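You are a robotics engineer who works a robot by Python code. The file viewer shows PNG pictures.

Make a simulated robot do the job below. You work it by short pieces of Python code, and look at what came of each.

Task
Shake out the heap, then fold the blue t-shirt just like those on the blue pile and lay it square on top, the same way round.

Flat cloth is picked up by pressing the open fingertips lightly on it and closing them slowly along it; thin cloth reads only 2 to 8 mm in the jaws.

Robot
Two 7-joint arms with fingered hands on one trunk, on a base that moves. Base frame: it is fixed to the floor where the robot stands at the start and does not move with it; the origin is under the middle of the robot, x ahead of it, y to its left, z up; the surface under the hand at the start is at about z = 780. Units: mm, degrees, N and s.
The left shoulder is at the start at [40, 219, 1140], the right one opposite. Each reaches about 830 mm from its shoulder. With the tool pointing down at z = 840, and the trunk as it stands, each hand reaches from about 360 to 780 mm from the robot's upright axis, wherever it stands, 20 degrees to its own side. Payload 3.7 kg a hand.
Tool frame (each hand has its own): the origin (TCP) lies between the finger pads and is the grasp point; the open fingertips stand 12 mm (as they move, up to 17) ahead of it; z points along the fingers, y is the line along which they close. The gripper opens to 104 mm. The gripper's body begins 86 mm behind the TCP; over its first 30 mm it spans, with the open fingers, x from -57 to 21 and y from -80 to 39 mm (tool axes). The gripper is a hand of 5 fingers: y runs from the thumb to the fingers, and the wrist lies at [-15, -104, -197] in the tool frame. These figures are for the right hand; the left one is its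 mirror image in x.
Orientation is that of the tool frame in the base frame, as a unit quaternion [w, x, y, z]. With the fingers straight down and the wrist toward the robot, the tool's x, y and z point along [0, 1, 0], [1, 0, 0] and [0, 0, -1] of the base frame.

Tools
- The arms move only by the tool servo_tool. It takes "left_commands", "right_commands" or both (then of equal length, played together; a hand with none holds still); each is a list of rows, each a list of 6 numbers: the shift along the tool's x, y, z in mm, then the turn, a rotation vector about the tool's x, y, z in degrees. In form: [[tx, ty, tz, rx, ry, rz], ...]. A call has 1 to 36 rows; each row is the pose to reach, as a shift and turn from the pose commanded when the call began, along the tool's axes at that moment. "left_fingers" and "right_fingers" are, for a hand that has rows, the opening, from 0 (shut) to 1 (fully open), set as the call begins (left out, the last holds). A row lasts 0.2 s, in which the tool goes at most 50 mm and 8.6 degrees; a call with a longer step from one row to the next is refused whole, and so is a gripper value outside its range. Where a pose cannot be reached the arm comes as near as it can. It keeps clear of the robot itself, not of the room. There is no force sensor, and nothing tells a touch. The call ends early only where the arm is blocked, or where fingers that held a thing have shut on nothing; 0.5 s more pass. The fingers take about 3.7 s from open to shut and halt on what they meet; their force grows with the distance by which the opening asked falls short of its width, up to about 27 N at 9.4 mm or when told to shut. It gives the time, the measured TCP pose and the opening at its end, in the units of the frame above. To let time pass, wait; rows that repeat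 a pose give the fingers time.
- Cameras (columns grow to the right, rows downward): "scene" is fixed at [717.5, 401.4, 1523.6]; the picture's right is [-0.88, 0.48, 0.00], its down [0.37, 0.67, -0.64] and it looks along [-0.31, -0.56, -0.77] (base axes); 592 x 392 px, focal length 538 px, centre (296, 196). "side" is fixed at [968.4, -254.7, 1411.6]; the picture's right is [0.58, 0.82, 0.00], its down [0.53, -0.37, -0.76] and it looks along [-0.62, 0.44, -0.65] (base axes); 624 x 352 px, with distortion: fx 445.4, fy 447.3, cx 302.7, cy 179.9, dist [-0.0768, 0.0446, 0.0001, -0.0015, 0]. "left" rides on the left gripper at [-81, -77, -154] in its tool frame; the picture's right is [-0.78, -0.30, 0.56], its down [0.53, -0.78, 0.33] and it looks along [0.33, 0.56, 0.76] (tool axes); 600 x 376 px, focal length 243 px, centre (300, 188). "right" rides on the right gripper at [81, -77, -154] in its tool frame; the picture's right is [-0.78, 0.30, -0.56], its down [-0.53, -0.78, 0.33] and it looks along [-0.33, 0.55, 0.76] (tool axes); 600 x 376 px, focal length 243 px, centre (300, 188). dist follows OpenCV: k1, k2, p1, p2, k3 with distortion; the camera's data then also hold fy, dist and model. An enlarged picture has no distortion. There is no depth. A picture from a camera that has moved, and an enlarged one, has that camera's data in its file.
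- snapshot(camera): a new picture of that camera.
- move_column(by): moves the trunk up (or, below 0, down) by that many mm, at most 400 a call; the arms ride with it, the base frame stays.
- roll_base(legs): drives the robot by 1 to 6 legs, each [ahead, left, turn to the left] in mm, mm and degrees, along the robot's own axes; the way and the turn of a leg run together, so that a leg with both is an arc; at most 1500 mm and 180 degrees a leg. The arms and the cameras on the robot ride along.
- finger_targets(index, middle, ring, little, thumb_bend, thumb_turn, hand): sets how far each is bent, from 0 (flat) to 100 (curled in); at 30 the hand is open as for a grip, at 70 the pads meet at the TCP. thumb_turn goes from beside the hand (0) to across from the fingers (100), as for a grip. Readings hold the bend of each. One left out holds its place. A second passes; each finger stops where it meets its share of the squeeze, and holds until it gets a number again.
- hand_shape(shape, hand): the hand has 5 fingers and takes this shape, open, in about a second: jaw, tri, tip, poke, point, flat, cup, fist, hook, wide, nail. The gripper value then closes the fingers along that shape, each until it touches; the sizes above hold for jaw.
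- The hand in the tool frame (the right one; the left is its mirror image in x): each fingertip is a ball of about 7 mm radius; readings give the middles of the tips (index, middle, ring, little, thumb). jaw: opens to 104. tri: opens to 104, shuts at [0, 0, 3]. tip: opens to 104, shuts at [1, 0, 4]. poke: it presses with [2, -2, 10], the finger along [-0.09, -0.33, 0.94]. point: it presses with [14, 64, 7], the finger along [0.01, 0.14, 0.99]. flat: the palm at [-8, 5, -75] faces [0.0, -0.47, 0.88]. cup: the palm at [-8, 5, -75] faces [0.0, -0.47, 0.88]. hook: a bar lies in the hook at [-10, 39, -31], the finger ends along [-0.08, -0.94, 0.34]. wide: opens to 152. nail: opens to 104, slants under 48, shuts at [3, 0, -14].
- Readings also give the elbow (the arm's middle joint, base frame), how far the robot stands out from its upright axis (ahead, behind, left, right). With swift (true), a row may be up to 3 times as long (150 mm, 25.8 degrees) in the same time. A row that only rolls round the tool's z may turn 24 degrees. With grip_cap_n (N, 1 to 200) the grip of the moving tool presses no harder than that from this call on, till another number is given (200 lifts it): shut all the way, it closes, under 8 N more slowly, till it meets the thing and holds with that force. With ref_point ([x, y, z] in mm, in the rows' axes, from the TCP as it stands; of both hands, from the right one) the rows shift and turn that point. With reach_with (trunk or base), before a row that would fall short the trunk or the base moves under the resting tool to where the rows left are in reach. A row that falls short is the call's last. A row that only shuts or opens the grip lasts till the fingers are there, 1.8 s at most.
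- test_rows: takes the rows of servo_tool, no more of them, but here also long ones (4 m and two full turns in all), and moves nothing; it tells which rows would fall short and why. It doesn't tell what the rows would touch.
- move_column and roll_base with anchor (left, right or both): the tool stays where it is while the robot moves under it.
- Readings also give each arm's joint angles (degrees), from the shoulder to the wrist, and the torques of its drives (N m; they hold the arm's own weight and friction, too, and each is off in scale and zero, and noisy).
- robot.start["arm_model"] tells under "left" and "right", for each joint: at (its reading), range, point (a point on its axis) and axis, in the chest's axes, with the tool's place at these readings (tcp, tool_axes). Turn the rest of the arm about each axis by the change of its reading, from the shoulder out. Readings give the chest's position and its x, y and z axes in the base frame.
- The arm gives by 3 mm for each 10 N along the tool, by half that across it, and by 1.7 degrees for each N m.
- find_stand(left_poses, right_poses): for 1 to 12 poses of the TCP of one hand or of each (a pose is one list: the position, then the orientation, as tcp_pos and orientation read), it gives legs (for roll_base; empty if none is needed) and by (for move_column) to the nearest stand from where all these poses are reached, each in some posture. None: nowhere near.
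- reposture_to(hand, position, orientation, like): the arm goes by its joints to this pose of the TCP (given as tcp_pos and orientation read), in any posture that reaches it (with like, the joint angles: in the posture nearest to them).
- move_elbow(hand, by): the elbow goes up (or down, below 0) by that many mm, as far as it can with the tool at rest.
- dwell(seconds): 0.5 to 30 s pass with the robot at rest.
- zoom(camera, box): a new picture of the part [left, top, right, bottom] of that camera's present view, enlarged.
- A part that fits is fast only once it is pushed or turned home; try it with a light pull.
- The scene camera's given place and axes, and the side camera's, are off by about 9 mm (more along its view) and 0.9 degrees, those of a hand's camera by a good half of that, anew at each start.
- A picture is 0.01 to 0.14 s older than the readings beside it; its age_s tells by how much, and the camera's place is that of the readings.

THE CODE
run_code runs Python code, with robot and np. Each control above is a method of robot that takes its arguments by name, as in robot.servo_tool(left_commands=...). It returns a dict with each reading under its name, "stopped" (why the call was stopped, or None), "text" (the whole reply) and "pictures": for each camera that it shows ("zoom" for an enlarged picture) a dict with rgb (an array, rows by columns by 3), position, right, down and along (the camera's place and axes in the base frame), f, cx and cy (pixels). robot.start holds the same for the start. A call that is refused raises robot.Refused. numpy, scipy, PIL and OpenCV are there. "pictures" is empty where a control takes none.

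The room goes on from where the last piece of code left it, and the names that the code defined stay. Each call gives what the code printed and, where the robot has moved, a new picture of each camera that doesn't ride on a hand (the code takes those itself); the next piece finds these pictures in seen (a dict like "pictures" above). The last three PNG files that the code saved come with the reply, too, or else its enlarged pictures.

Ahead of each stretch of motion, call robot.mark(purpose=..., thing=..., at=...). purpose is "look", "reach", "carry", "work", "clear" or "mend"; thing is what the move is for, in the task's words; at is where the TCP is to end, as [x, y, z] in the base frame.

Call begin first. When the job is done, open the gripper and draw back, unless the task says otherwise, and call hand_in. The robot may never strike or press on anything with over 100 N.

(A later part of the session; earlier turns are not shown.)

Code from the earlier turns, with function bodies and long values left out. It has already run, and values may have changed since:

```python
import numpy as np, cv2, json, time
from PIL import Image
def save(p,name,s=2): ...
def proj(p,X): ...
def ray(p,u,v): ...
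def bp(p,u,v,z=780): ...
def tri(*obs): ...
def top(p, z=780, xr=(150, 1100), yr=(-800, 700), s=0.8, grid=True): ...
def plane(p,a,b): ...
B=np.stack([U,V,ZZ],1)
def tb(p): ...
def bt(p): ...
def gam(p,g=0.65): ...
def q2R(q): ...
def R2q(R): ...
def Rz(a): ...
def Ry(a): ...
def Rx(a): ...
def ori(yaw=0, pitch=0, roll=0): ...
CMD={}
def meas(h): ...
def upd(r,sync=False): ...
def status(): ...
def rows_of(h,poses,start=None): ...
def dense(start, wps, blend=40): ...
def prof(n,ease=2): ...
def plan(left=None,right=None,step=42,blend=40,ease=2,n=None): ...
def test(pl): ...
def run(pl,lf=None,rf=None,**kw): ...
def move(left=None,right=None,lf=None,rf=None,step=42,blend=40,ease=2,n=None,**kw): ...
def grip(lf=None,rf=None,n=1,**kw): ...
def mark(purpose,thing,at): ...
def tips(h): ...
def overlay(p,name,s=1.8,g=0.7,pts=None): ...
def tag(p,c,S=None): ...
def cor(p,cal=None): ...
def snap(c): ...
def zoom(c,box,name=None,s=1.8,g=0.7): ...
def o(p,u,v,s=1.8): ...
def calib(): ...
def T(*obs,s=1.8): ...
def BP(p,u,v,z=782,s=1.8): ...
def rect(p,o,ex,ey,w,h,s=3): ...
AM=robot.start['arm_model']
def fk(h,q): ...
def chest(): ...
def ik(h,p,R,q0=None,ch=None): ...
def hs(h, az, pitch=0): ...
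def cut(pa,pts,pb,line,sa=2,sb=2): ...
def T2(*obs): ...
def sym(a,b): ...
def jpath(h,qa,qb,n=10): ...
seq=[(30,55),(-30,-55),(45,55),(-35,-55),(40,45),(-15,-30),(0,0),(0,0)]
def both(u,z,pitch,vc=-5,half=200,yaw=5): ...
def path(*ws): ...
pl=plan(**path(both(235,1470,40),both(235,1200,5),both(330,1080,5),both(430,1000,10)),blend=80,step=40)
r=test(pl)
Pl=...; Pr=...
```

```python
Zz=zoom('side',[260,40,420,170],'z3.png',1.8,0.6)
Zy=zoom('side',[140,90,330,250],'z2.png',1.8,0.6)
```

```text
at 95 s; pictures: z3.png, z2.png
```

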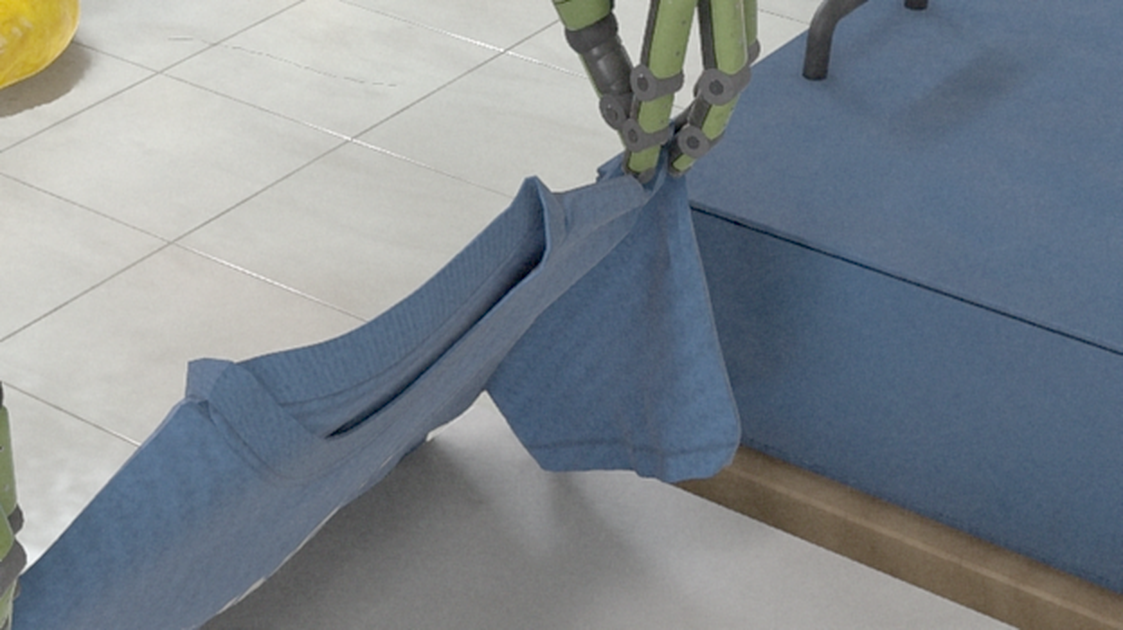

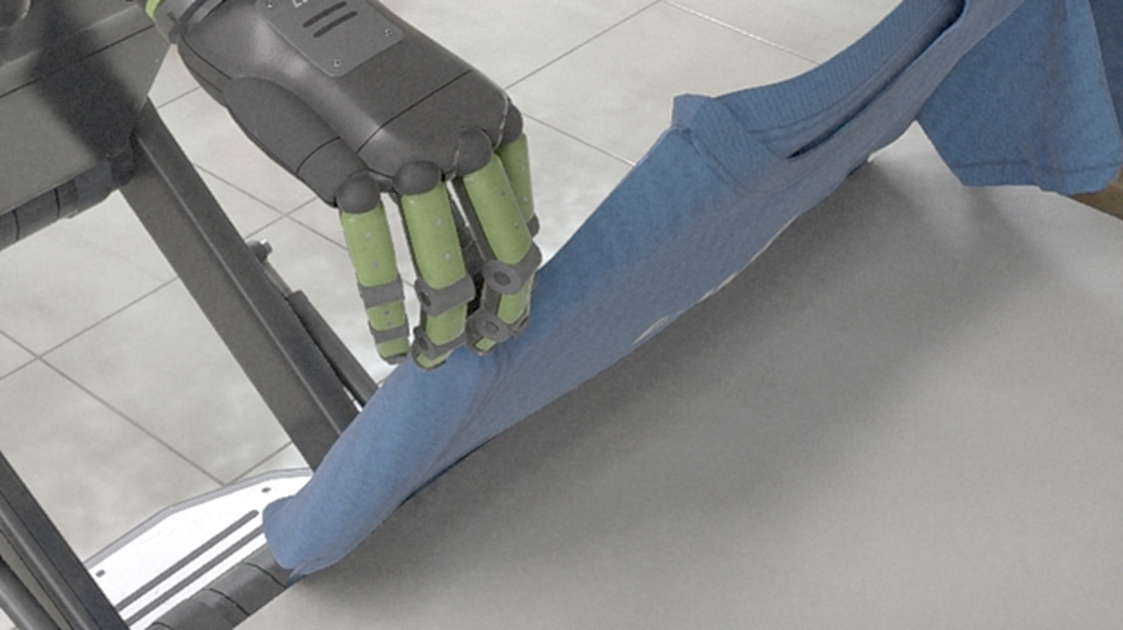

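```python
pl=plan(**path(both(475,985,12,vc=25),both(545,880,18,vc=-15),both(620,850,22,vc=-15)),blend=40,step=30); r=test(pl)
if 'every row' in r['text']:
    mark('carry','blue t-shirt',[950,-215,805])
    run(pl); status(); time.sleep(1)
    Pr=snap('right'); save(gam(Pr,0.7),'z3.png',1.5)
    Pl=snap('left'); save(gam(Pl,0.7),'z2.png',1.5)
    Zz=zoom('side',[200,100,500,300],'z1.png',1.8,0.6)
```

```text
11 rows: every row is in reach
left fingertips at the last pose, as now bent (base frame): [[544.0, 353.0, 846.0], [545.0, 374.0, 845.0], [535.0, 386.0, 849.0], [529.0, 400.0, 861.0], [537.0, 363.0, 846.0]]
right fingertips at the last pose, as now bent (base frame): [[664.0, -13.0, 848.0], [667.0, -27.0, 847.0], [669.0, -48.0, 849.0], [671.0, -64.0, 861.0], [655.0, -20.0, 844.0]]
left [621.  186.7 849.7] cmd [620. 185. 850.] z [ 0.37 -0.03 -0.93] y [ 0.92 -0.08  0.37] w 0.0 j [77.0, 36.0, -95.0, 66.0, 33.0, -28.0, 63.0] elb [ 197.  341. 1079.]
right [ 622.9 -213.4  849.5] cmd [ 620. -215.  850.] z [ 0.37  0.04 -0.93] y [0.92 0.08 0.38] w 0.0 j [82.0, 28.0, -106.0, 66.0, -152.0, 32.0, -101.0] elb [ 225. -402. 1096.]
t 97.2 base [-104.  -52.] 0.5 chest [ -97.  -50. 1139.] stopped None
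at 99 s; pictures: scene, side, z3.png, z2.png, z1.png
```

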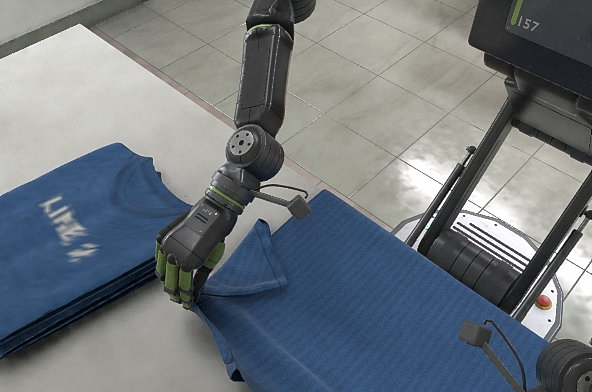

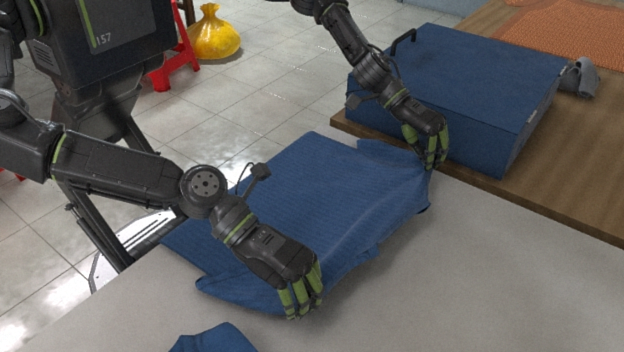

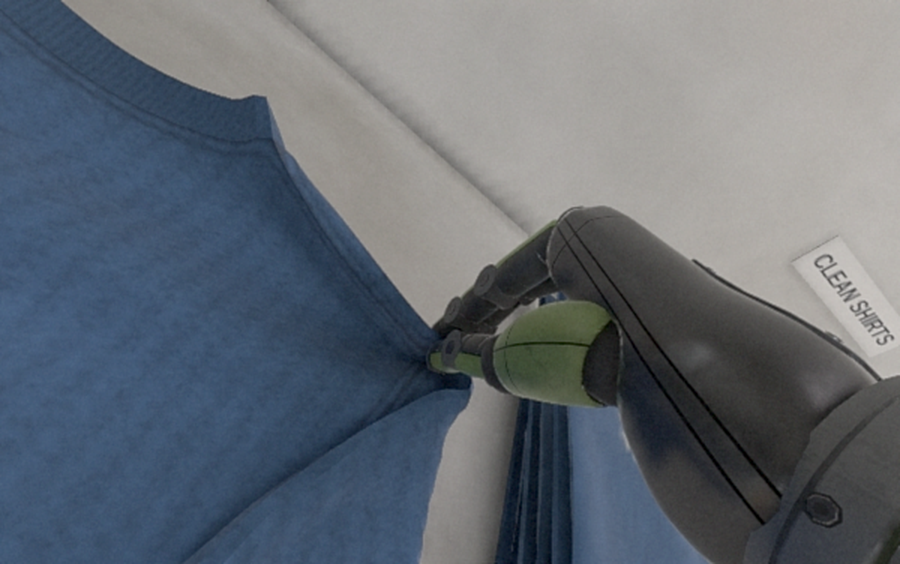

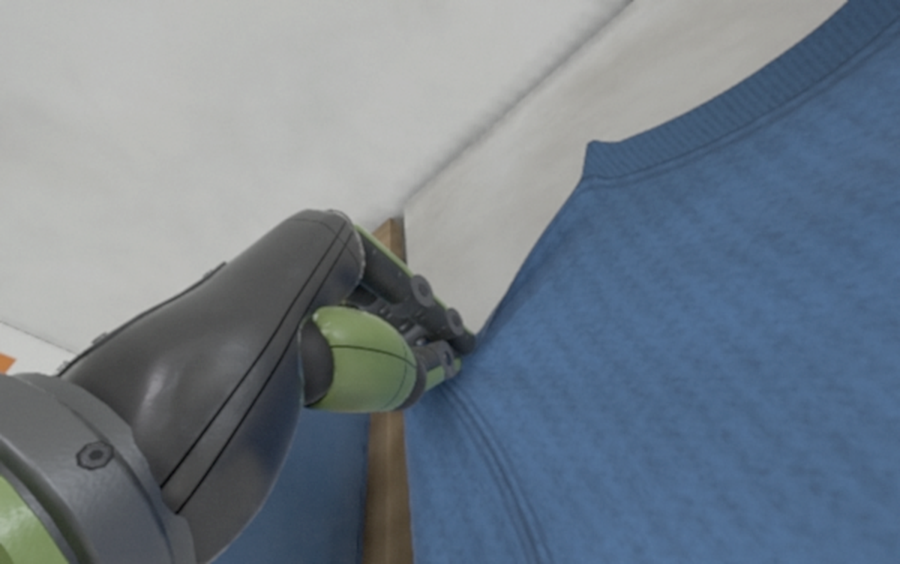

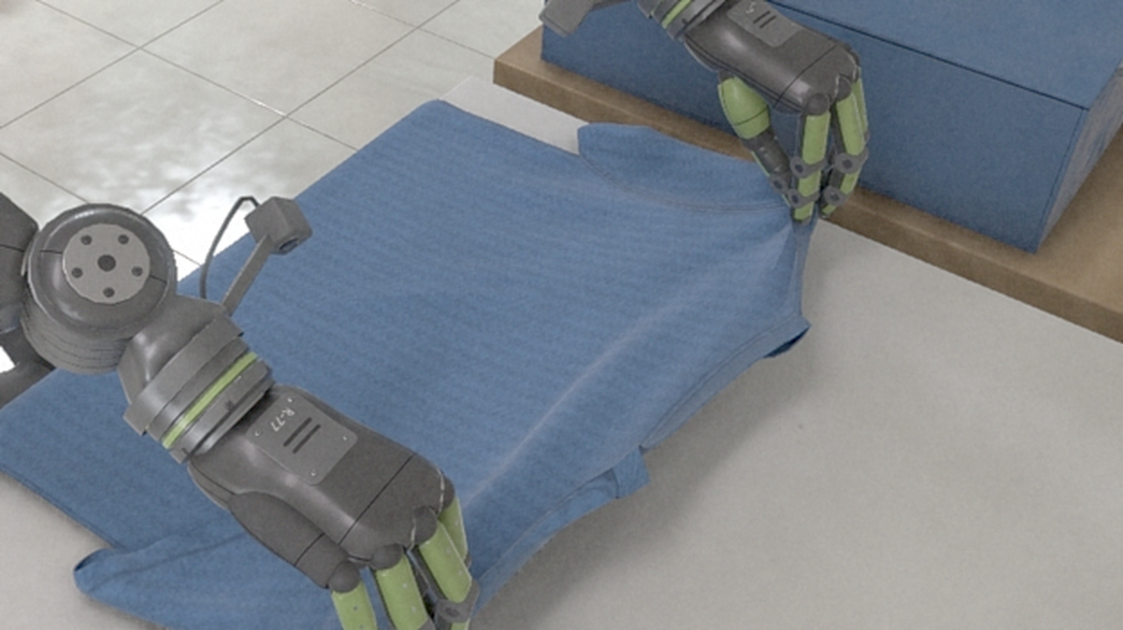

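```python
print(BP(Zz,78,575,800).round(),BP(Zz,440,101,785).round(),BP(Zz,0,460,785).round())
r=robot.roll_base(legs=[[290,-3,0]]); upd(r,True); status(); print(r['text'][:200])
time.sleep(1)
Pr=snap('right'); save(gam(Pr,0.7),'z3.png',1.5)
Pl=snap('left'); save(gam(Pl,0.7),'z2.png',1.5)
```

```text
[ 431. -276.  800.] [299. 222. 785.] [ 321. -242.  785.]
left [907.6 188.4 848.9] cmd [907.6 188.4 848.9] z [ 0.37 -0.03 -0.93] y [ 0.93 -0.08  0.37] w 0.0 j [77.0, 37.0, -95.0, 67.0, 33.0, -28.0, 63.0] elb [ 480.  344. 1079.]
right [ 910.8 -212.2  849. ] cmd [ 910.8 -212.2  849. ] z [ 0.37  0.04 -0.93] y [0.92 0.09 0.37] w 0.0 j [83.0, 29.0, -105.0, 67.0, -153.0, 32.0, -101.0] elb [ 511. -404. 1097.]
t 100.7 base [185. -52.] 0.3 chest [ 192.  -51. 1139.] stopped None
time: 100.7
left_tcp_pos: [812.9, 445.5, 848.9]
left_orientation: [0.118, 0.617, 0.764, 0.147]
left_width: 0.0
left_shape: jaw
left_bend: [71.0, 68.0, 72.0, 72.0, 70.0, 100.0]
left_fingertips: [[-6.9,
at 102 s; pictures: scene, side, z3.png, z2.png
```

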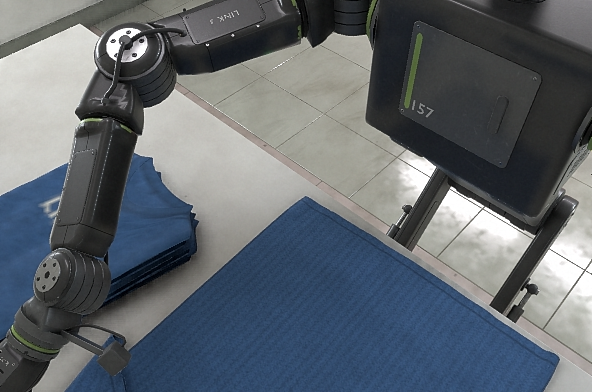

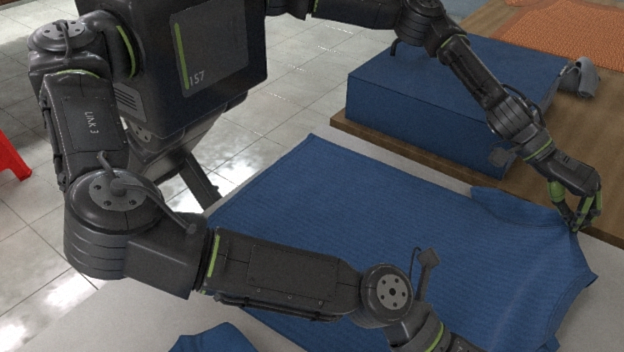

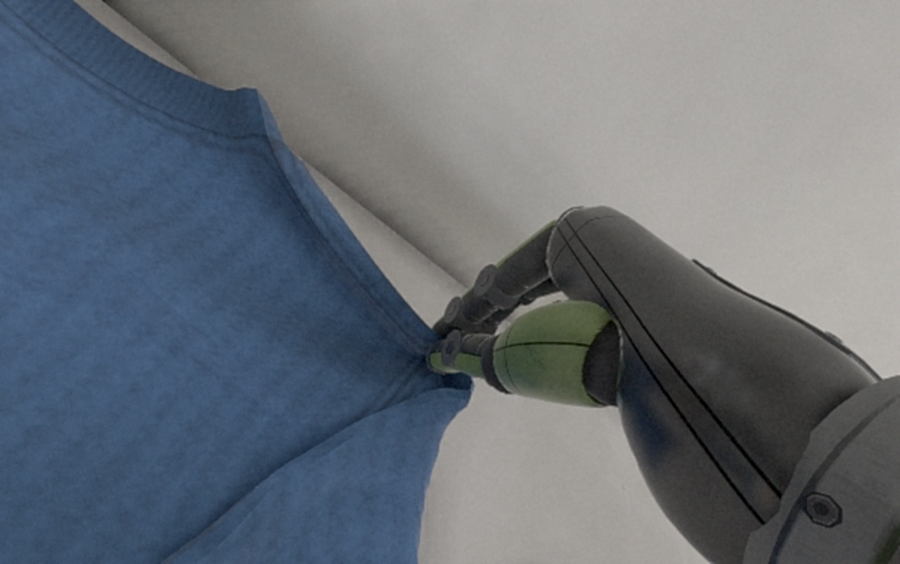

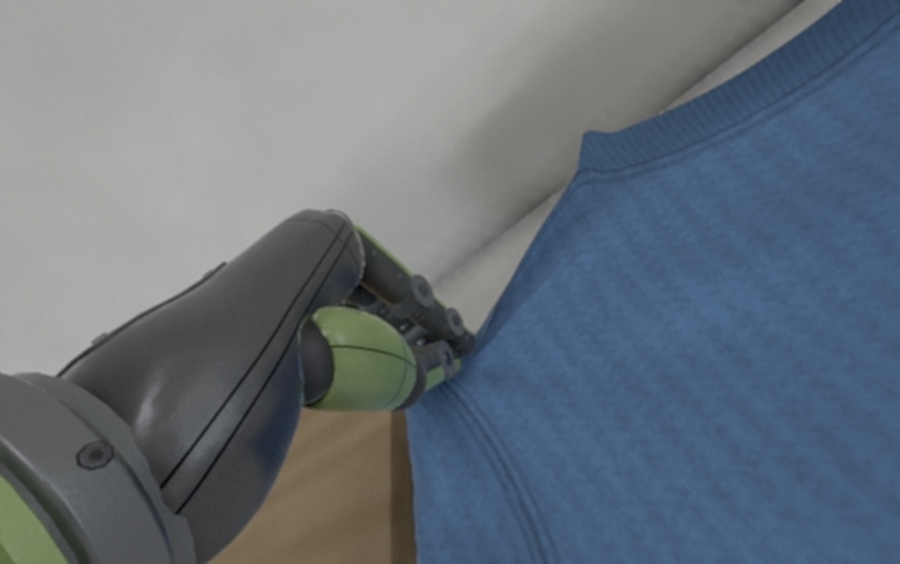

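```python
def topt(p,z=783,ur=(250,1100),vr=(-700,400),s=1.0,grid=True,g=0.65,step=50):
    p=cor(p)
    us=np.arange(ur[1],ur[0],-1/s); vs=np.arange(vr[1],vr[0],-1/s)
    Vv,Uu=np.meshgrid(vs,us); W=np.stack([Uu,Vv,np.full_like(Uu,z)],-1)@B.T
    uv=np.nan_to_num(proj(p,W),nan=-10).astype(np.float32)
    im=cv2.remap(gam(p,g),uv[...,0],uv[...,1],cv2.INTER_CUBIC)
    return gridit(im,ur,vr,s,step) if grid else im
def gridit(im,ur,vr,s,step=50):
    ov=im.copy()
    U_=range(int(np.ceil(ur[0]/step))*step,ur[1]+1,step);V_=range(int(np.ceil(vr[0]/step))*step,vr[1]+1,step)
    for x in U_: r=int((ur[1]-x)*s); cv2.line(ov,(0,r),(im.shape[1],r),(255,255,0),1)
    for y in V_: c=int((vr[1]-y)*s); cv2.line(ov,(c,0),(c,im.shape[0]),(255,255,0),1)
    im=cv2.addWeighted(ov,0.22,im,0.78,0)
    for x in U_: r=int((ur[1]-x)*s); cv2.putText(im,str(x),(2,r-2),0,0.42,(255,60,60),1)
    for y in V_: c=int((vr[1]-y)*s); cv2.putText(im,str(y),(c+2,12),0,0.42,(255,60,60),1)
    return im
S1=snap('scene');S2=snap('side')
print(BP(S1,306,196,785,1),BP(S1,560,357,785,1),BP(S2,310,133,785,1))
Image.fromarray(topt(S1)).save('z1.png');Image.fromarray(topt(S2)).save('z2.png')
```

```text
[ 328.04482294 -261.56399729  785.        ] [297.72471847 211.74768988 785.        ] [298.28466131 212.07753901 785.        ]
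at 104 s; pictures: z1.png, z2.png
```

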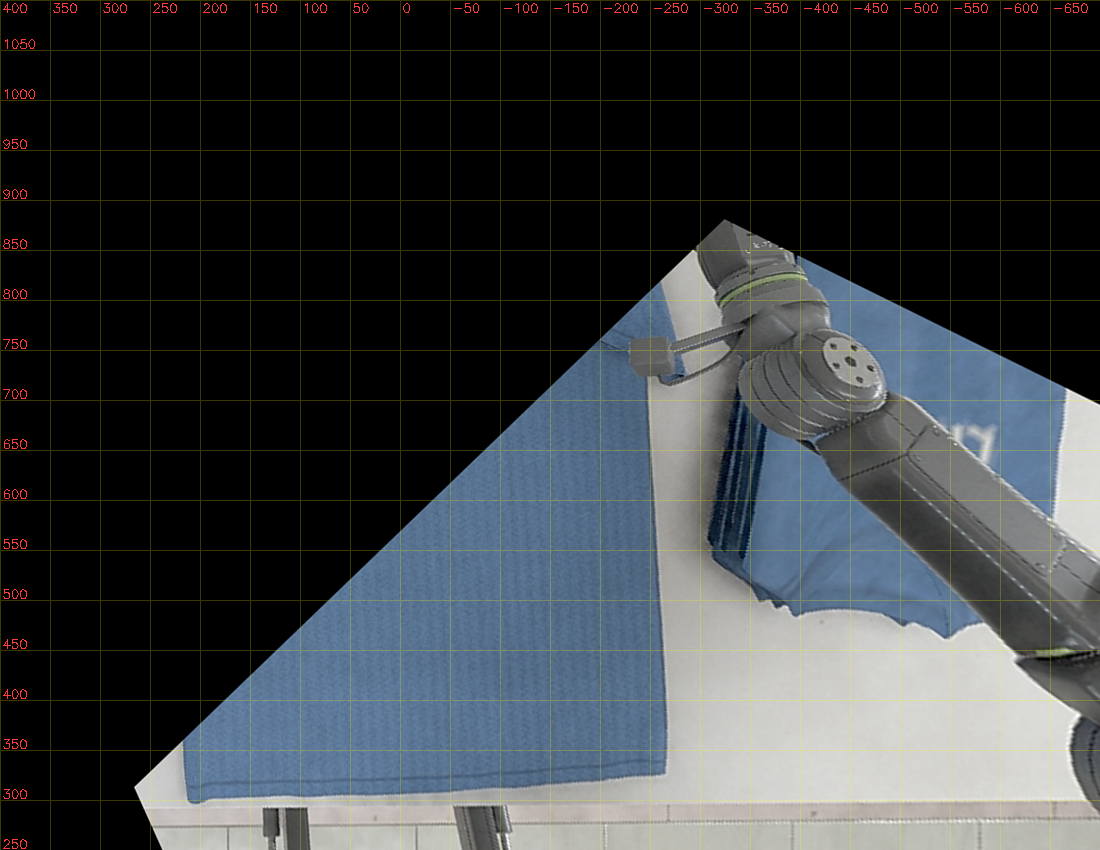

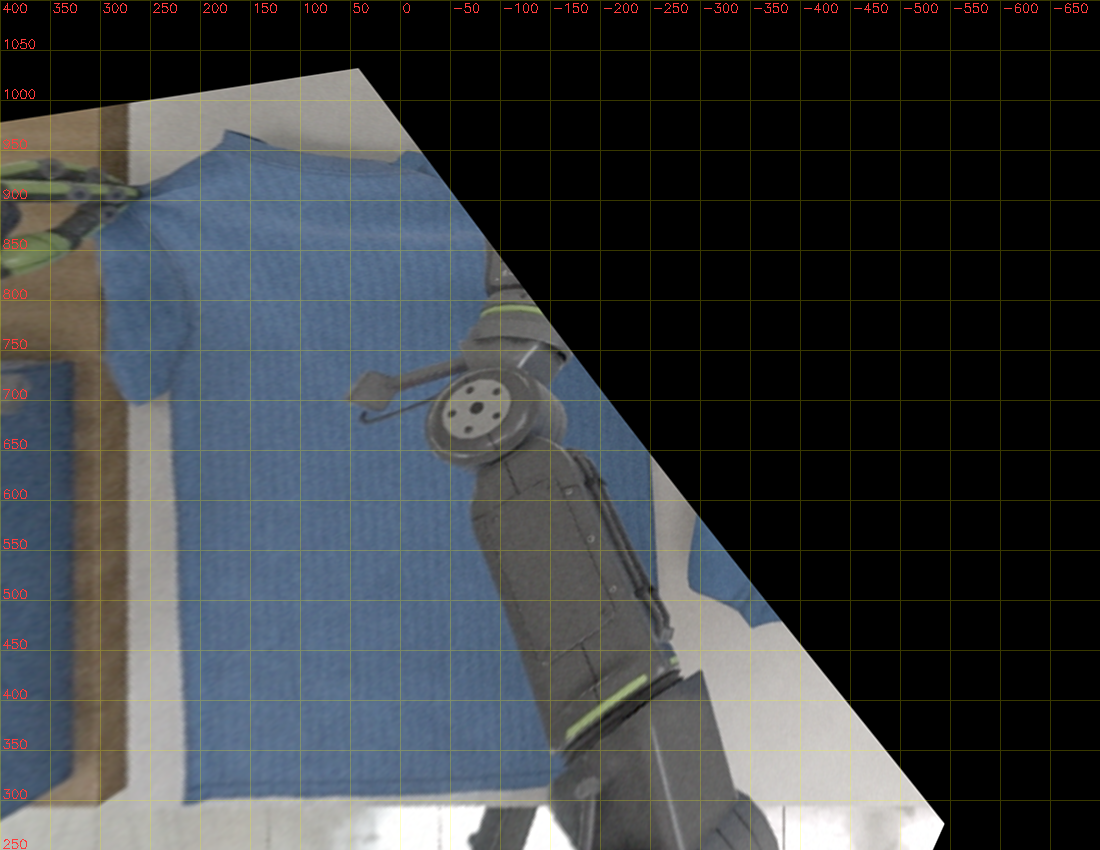

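```python
W=dict(left=(np.array([953,186,803.]),ori(-5,24)),right=(np.array([937,-213,803.]),ori(5,24)))
pl=plan(**path(W),step=18); r=test(pl)
if 'every row' in r['text']:
    run(pl); status()
    mark('clear','blue t-shirt',[800,-215,1000])
    grip(lf=0.2,rf=0.2)
    W1={h:(CMD[h][0]+[-8,0,50],CMD[h][1]) for h in W}
    W2=dict(left=(np.array([770,150,1010.]),ori(-5,0)),right=(np.array([770,-190,1010.]),ori(5,0)))
    move(**path(W1,W2),lf=0.45,rf=0.45); status(); time.sleep(1)
    Pr=snap('right'); save(gam(Pr,0.7),'z3.png',1.8)
    Pl=snap('left'); save(gam(Pl,0.7),'z2.png',1.8)
```

```text
6 rows: every row is in reach
left fingertips at the last pose, as now bent (base frame): [[860.0, 449.0, 802.0], [862.0, 470.0, 801.0], [851.0, 482.0, 804.0], [845.0, 496.0, 816.0], [854.0, 459.0, 802.0]]
right fingertips at the last pose, as now bent (base frame): [[963.0, 80.0, 803.0], [965.0, 66.0, 801.0], [968.0, 44.0, 803.0], [970.0, 29.0, 815.0], [954.0, 73.0, 799.0]]
left [953.1 185.5 803.7] cmd [953. 186. 803.] z [ 0.4  -0.03 -0.91] y [ 0.91 -0.08  0.41] w 0.0 j [73.0, 23.0, -98.0, 39.0, 40.0, -13.0, 56.0] elb [ 508.  274. 1050.]
right [ 936.4 -212.7  803.4] cmd [ 937. -213.  803.] z [ 0.4   0.04 -0.92] y [0.91 0.08 0.4 ] w 0.0 j [75.0, 21.0, -103.0, 51.0, -159.0, 24.0, -98.0] elb [ 519. -366. 1058.]
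t 105.2 base [186. -52.] 0.3 chest [ 189.  -51. 1139.] stopped None
left [ 767.5  148.2 1011.3] cmd [ 770.  150. 1010.] z [ 0. -0. -1.] y [ 1.   -0.08  0.  ] w 46.8 j [105.0, 45.0, -98.0, 95.0, 73.0, -66.0, 50.0] elb [ 453.  379. 1197.]
right [ 768.6 -190.5 1010.5] cmd [ 770. -190. 1010.] z [-0.  0. -1.] y [ 1.    0.09 -0.  ] w 46.0 j [109.0, 37.0, -104.0, 94.0, -106.0, 64.0, -122.0] elb [ 480. -445. 1220.]
t 109.6 base [186. -52.] 0.3 chest [ 188.  -52. 1138.] stopped None
at 110 s; pictures: scene, side, z3.png, z2.png
```

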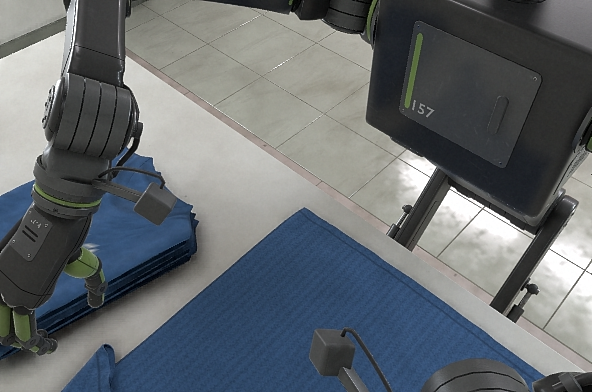

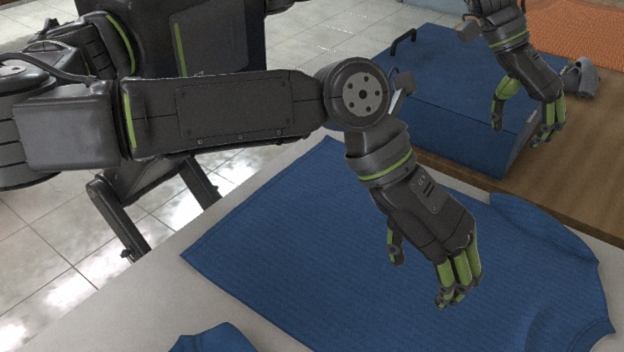

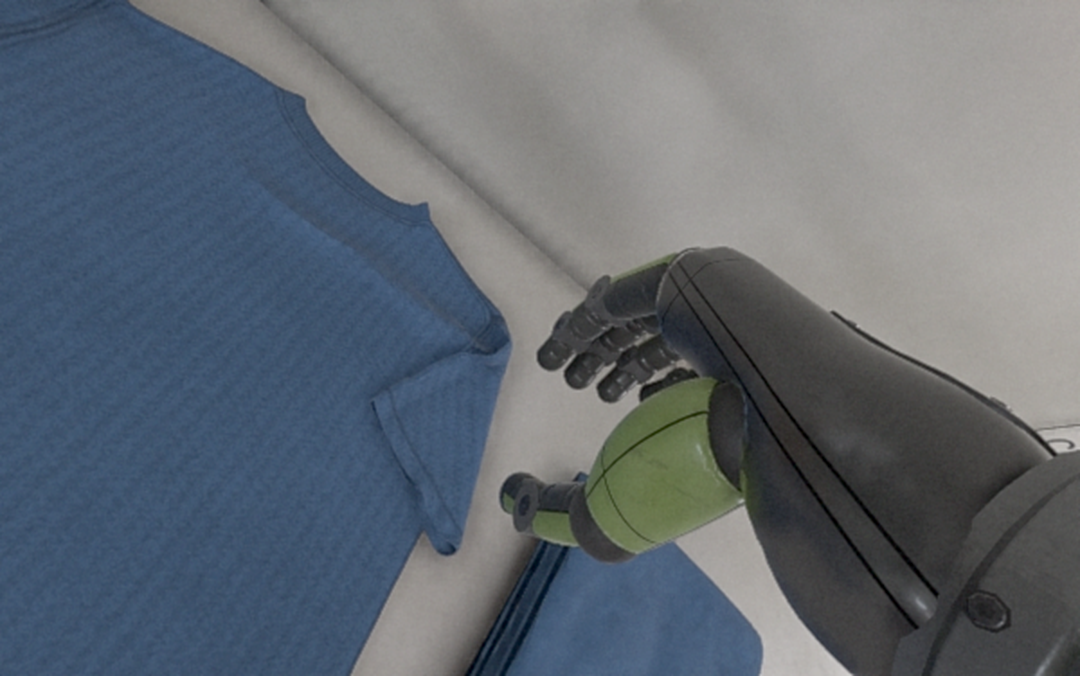

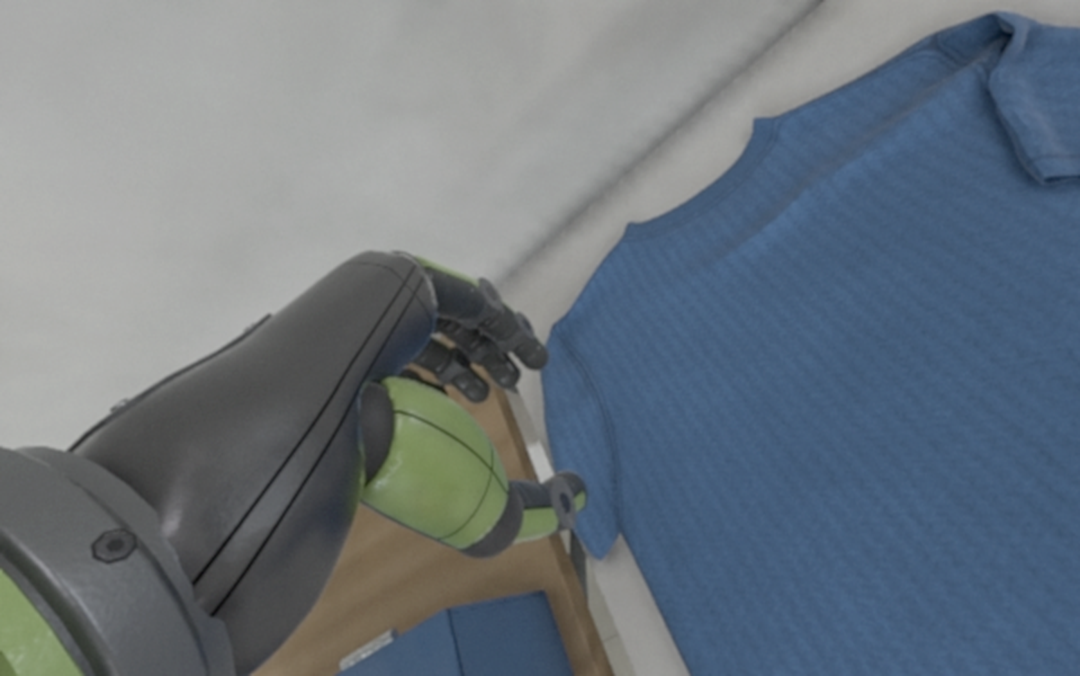

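```python
S1=snap('scene');S2=snap('side')
kw=dict(ur=(280,1080),vr=(-400,350),s=1.3,z=785)
Image.fromarray(topt(S2,**kw)).save('z1.png')
ZR=zoom('right',[0,0,330,376]); ZL=zoom('left',[280,0,600,376])
Image.fromarray(topt(Pr,**kw)).save('z2.png');Image.fromarray(topt(Pl,**kw)).save('z3.png')
```

```text
at 110 s; pictures: z1.png, z2.png, z3.png
```

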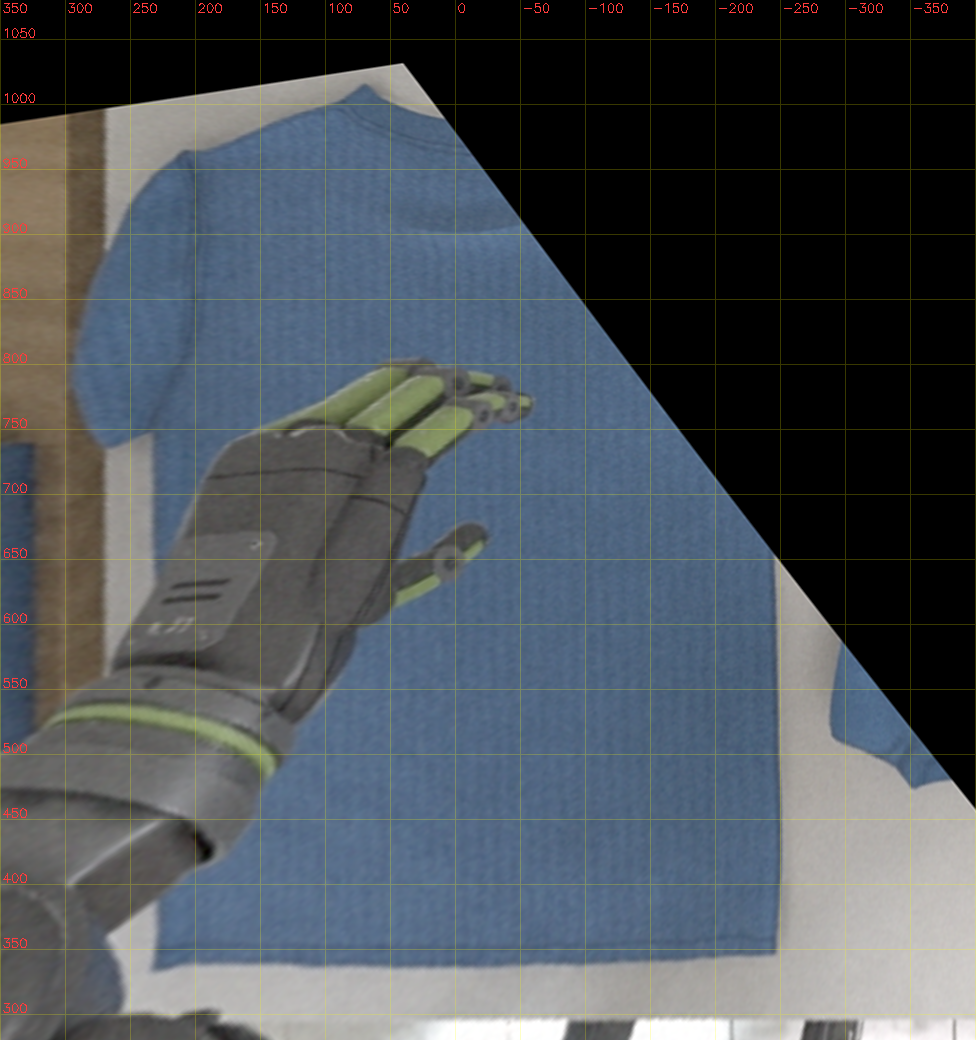

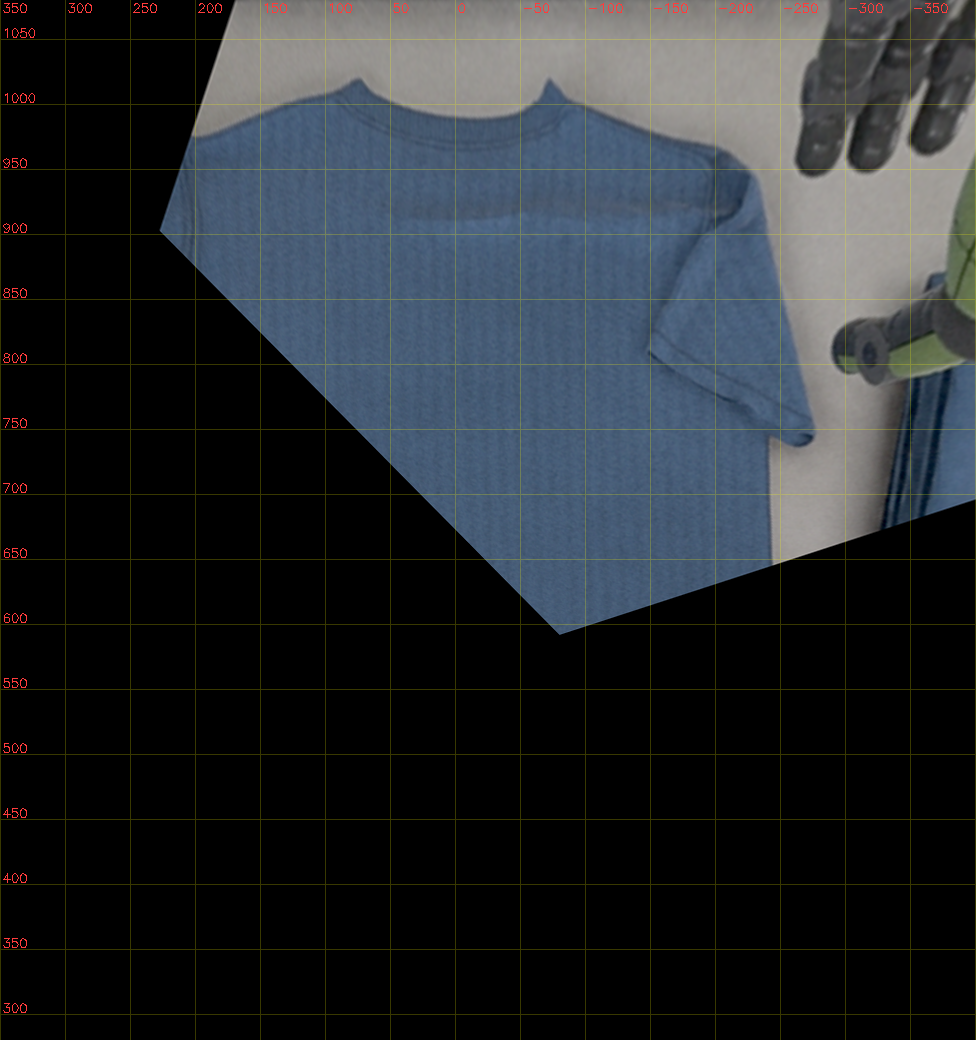

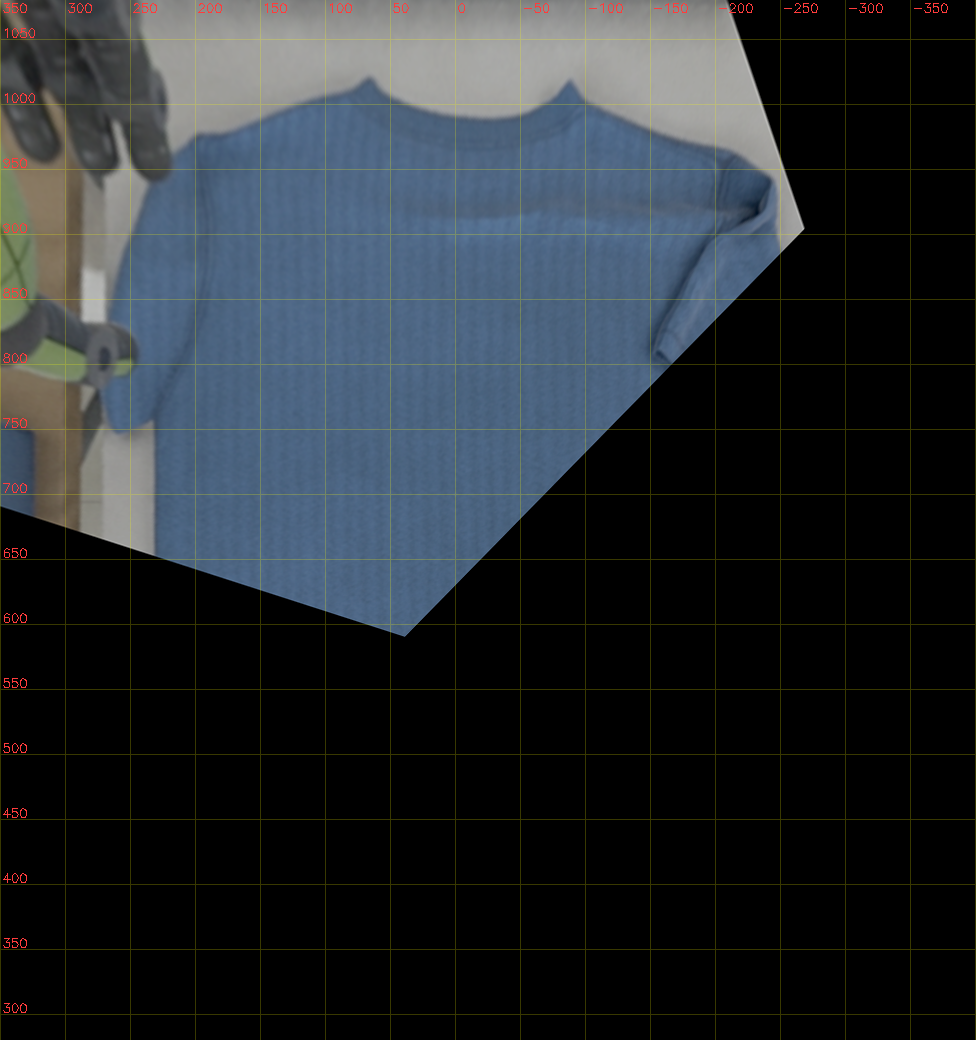

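```python
F1=zoom('right',[170,150,320,320],'z1.png',1.8,0.6)
F2=zoom('side',[470,170,624,290],'z2.png',1.8,0.6)
F3=zoom('left',[510,0,600,130],'z3.png',1.8,0.6)
```

```text
at 110 s; pictures: z1.png, z2.png, z3.png
```

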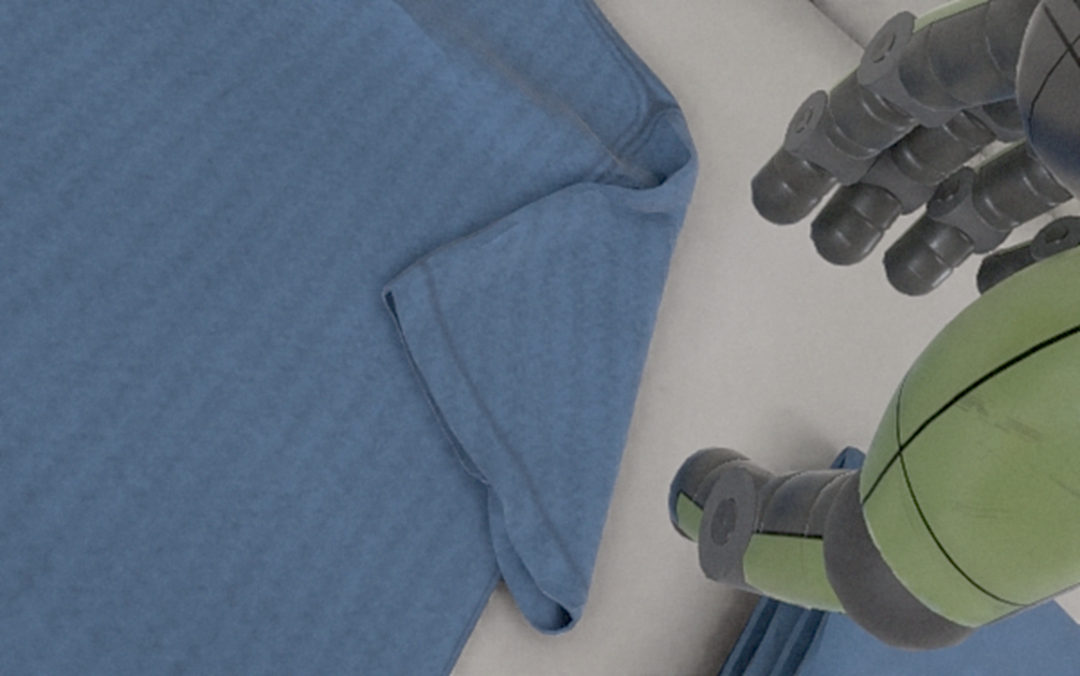

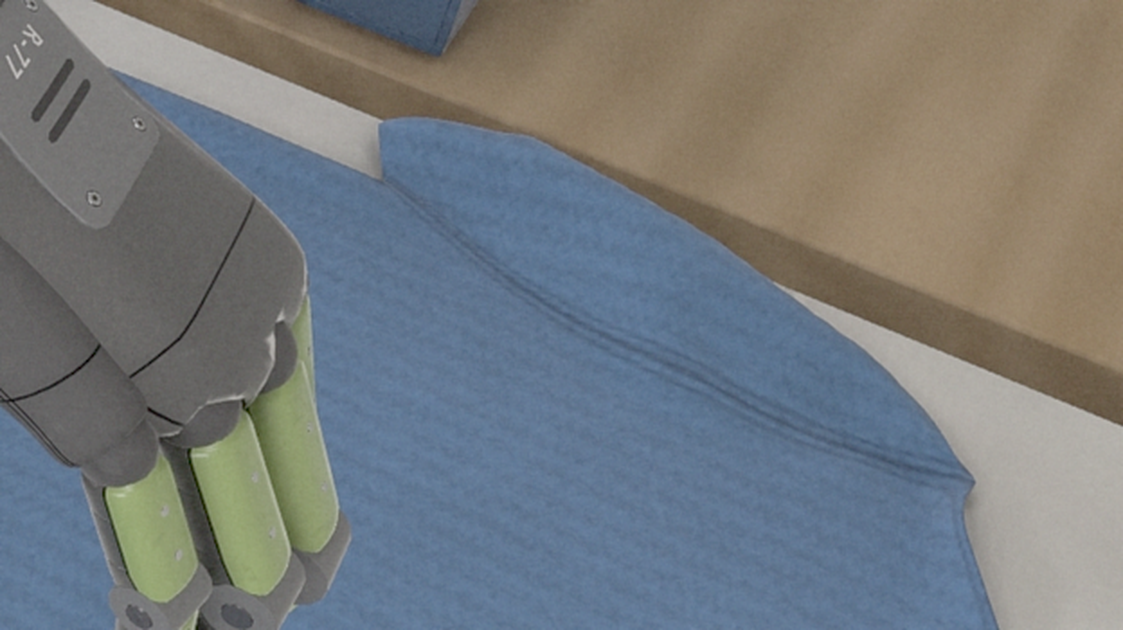

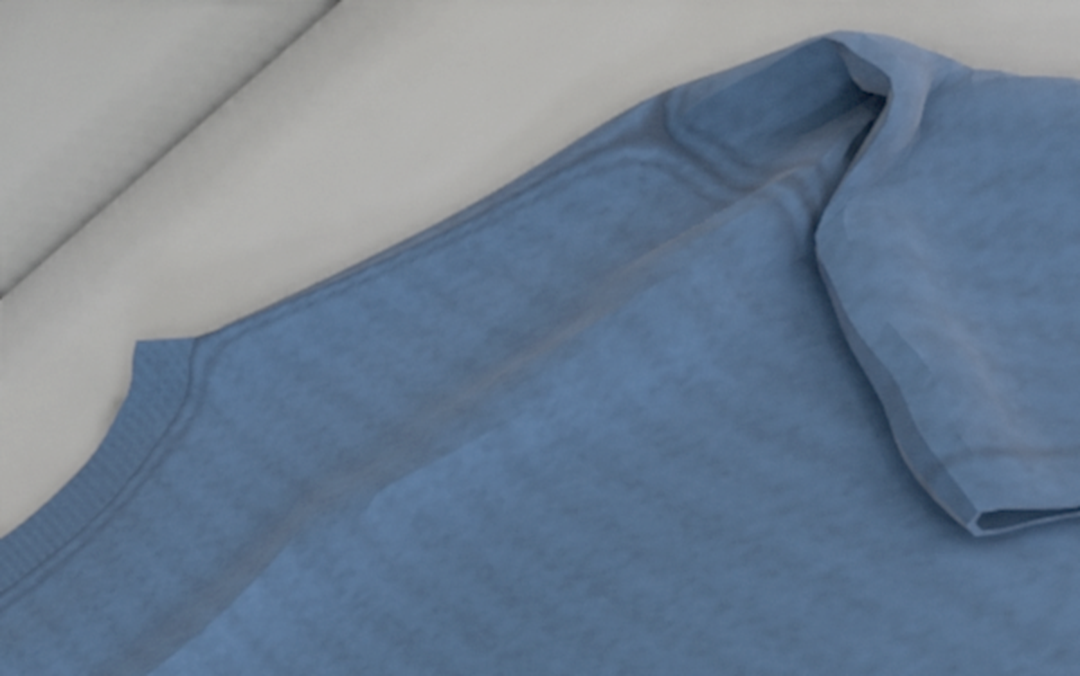

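```python
F4=zoom('left',[290,100,440,330],'z3.png',1.8,0.6)
F5=zoom('right',[130,30,270,150],'z1.png',1.8,0.6)
print('sleeve corner');T((F1,384,295),(F3,975,525))
print('collarR');T((Pr,427,203),(F3,137,341))
print('collarL');T((Pr,304,98),(Pl,630,223),(S2,614*1.8,331*1.8))
print('shR');T((F1,672,108),(F3,665,95))
print('shL');T((F2,973,482),(Pl,553,326))
print('underarm L');T((F2,381,123),(Pl,598,559))
print('armpit L');T((F2,383,179),(Pl,621,533))
print('underarm R');T2((F1,555,630,1.8),(S1,107,346,1))
print('hemR');T2((S1,304,208,1),(S2,180,256,1))
print('hemL',BP(S2,328,136,785,1))
```

```text
sleeve corner
[ 805.4 -148.   794.3] [[0.7, -0.8], [1.5, 1.0]]
collarR
[994.3 -76.6 812.6] [[-0.0, 0.1], [-0.2, -0.3]]
collarL
[1012.1   65.9  792. ] [[1.5, 2.0], [-0.7, 0.4], [0.4, -1.2]]
shR
[ 948.2 -203.4  801.7] [[-0.1, 0.1], [-0.1, -0.4]]
shL
[963.7 192.6 798.7] [[1.4, -0.4], [0.3, 0.2]]
underarm L
[742.2 252.7 798.1] [[5.9, -0.5], [2.2, 1.8]]
armpit L
[752.6 227.3 791.9] [[4.1, -0.2], [1.5, 1.2]]
underarm R
[ 739.8 -272.6  783.8] [[1.9, -0.5], [0.9, 0.2]]
hemR
[ 349.3 -246.2  783.1] [[0.2, -0.2], [0.2, 0.2]]
hemL [341.26022071 228.87397747 785.        ]
at 110 s; pictures: z3.png, z1.png
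```

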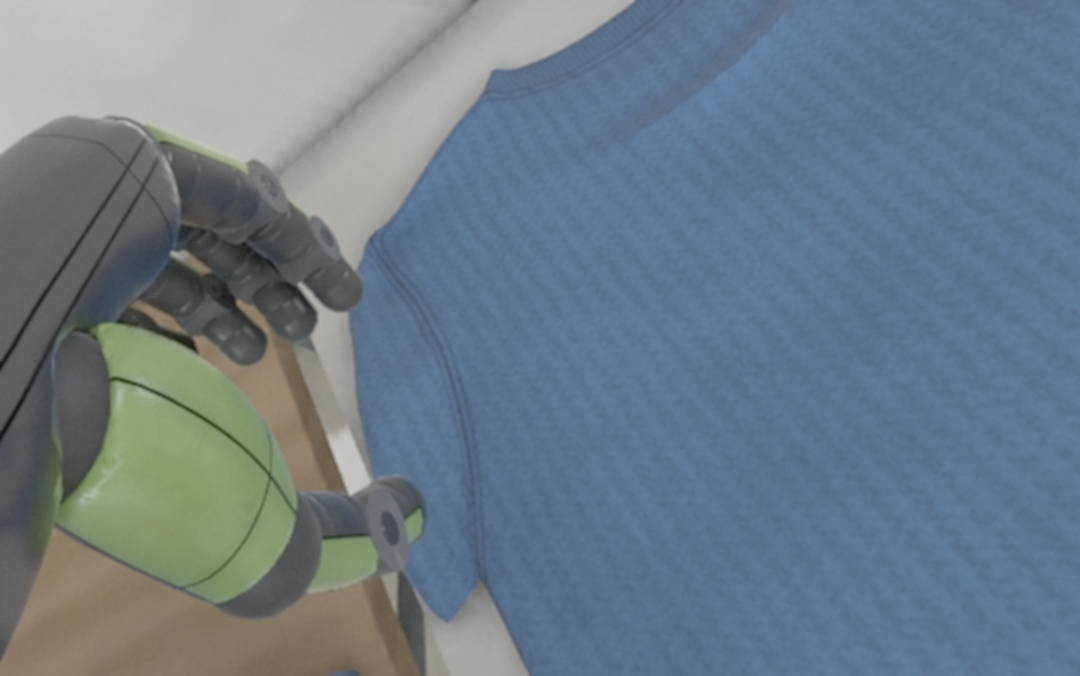

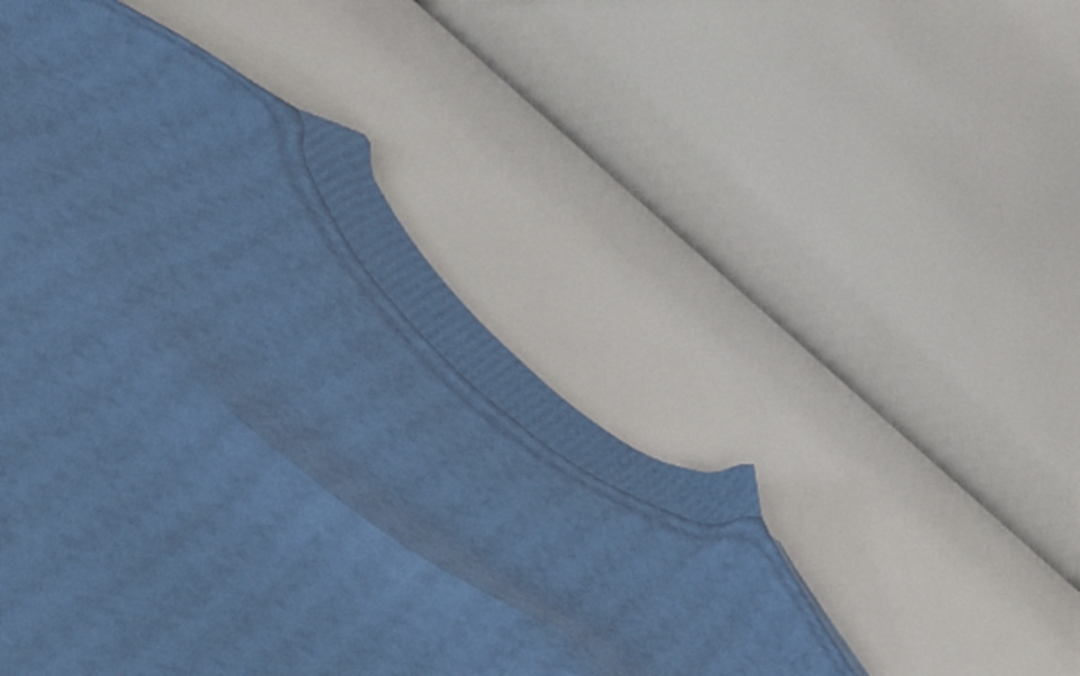

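```python
SEED={'left':[90,50,-85,100,60,-60,55],'right':[90,45,-90,100,-125,65,-115]}
def evalstand(bu,bv,hd,poses,cz=1139,show=False):
    ch=(np.array([bu+4,bv,cz]),Rz(hd)); worst=0; 
    for h,L in poses.items():
        q=SEED[h]
        for p,R in L:
            q,e,J=ik(h,p,R,q,ch)
            rg=np.array(AM[h]['range']); mg=np.min(np.minimum(q-rg[:,0],rg[:,1]-q))
            worst=max(worst,e+max(0,30-q[3])*0.3+max(0,q[3]-135)*0.5)
            if show: print(h,np.round(p),q.round(),round(e,1),'elb',J[3].round(),'wr',J[5].round())
    return worst
def tilt(R,a): return Rx(a)@R   # about the table's u axis; a>0 turns the fingertips toward +v
LF=dict(right=[([835,248,800],ori(75,0)),([835,137,900],ori(75,0)),([835,20,812],ori(75,0))],
        left=[([362,218,793],ori(-80,0)),([362,130,870],ori(-80,0)),([362,40,805],ori(-80,0))])
res=[]
for hd in(30,40,50,60):
  for bu in(120,150,180):
    for bv in(-60,-20):
        res.append((round(evalstand(bu,bv,hd,LF),1),bu,bv,hd))
print(sorted(res)[:12])
evalstand(*sorted(res)[0][1:],LF,show=True)
```

```text
[(np.float64(29.8), 180, -60, 60), (np.float64(37.7), 180, -20, 60), (np.float64(39.2), 180, -60, 50), (np.float64(41.7), 150, -60, 60), (np.float64(45.3), 180, -60, 40), (np.float64(46.8), 180, -20, 40), (np.float64(48.5), 180, -20, 50), (np.float64(48.8), 150, -20, 60), (np.float64(49.9), 150, -60, 50), (np.float64(56.3), 180, -20, 30), (np.float64(57.9), 150, -20, 40), (np.float64(58.1), 150, -20, 50)]
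right [835 248 800] [  93.   56. -124.   74.  -90.   22. -169.] 21.3 elb [ 709.  -99. 1138.] wr [795. 142. 995.]
right [835 137 900] [ 128.   77. -144.   97.  -95.   36. -169.] 29.8 elb [ 696. -226. 1177.] wr [ 787.   40. 1093.]
right [835  20 812] [ -39.  122.  -25.   92. -129.  -21. -123.] 0.1 elb [ 687. -172. 1255.] wr [ 822.  -85. 1009.]
left [362 218 793] [ 62.  21. -81.  94.  99. -78. -73.] 0.0 elb [ 68. 361. 999.] wr [359. 323. 990.]
left [362 130 870] [ 67.  16. -80. 110.  98. -77. -51.] 0.0 elb [  99.  364. 1020.] wr [ 359.  236. 1067.]
left [362  40 805] [ 58.   8. -89. 111.  83. -69. -41.] 0.0 elb [129. 326. 972.] wr [ 359.  146. 1002.]
at 110 s; pictures: none, as the robot has not moved
```

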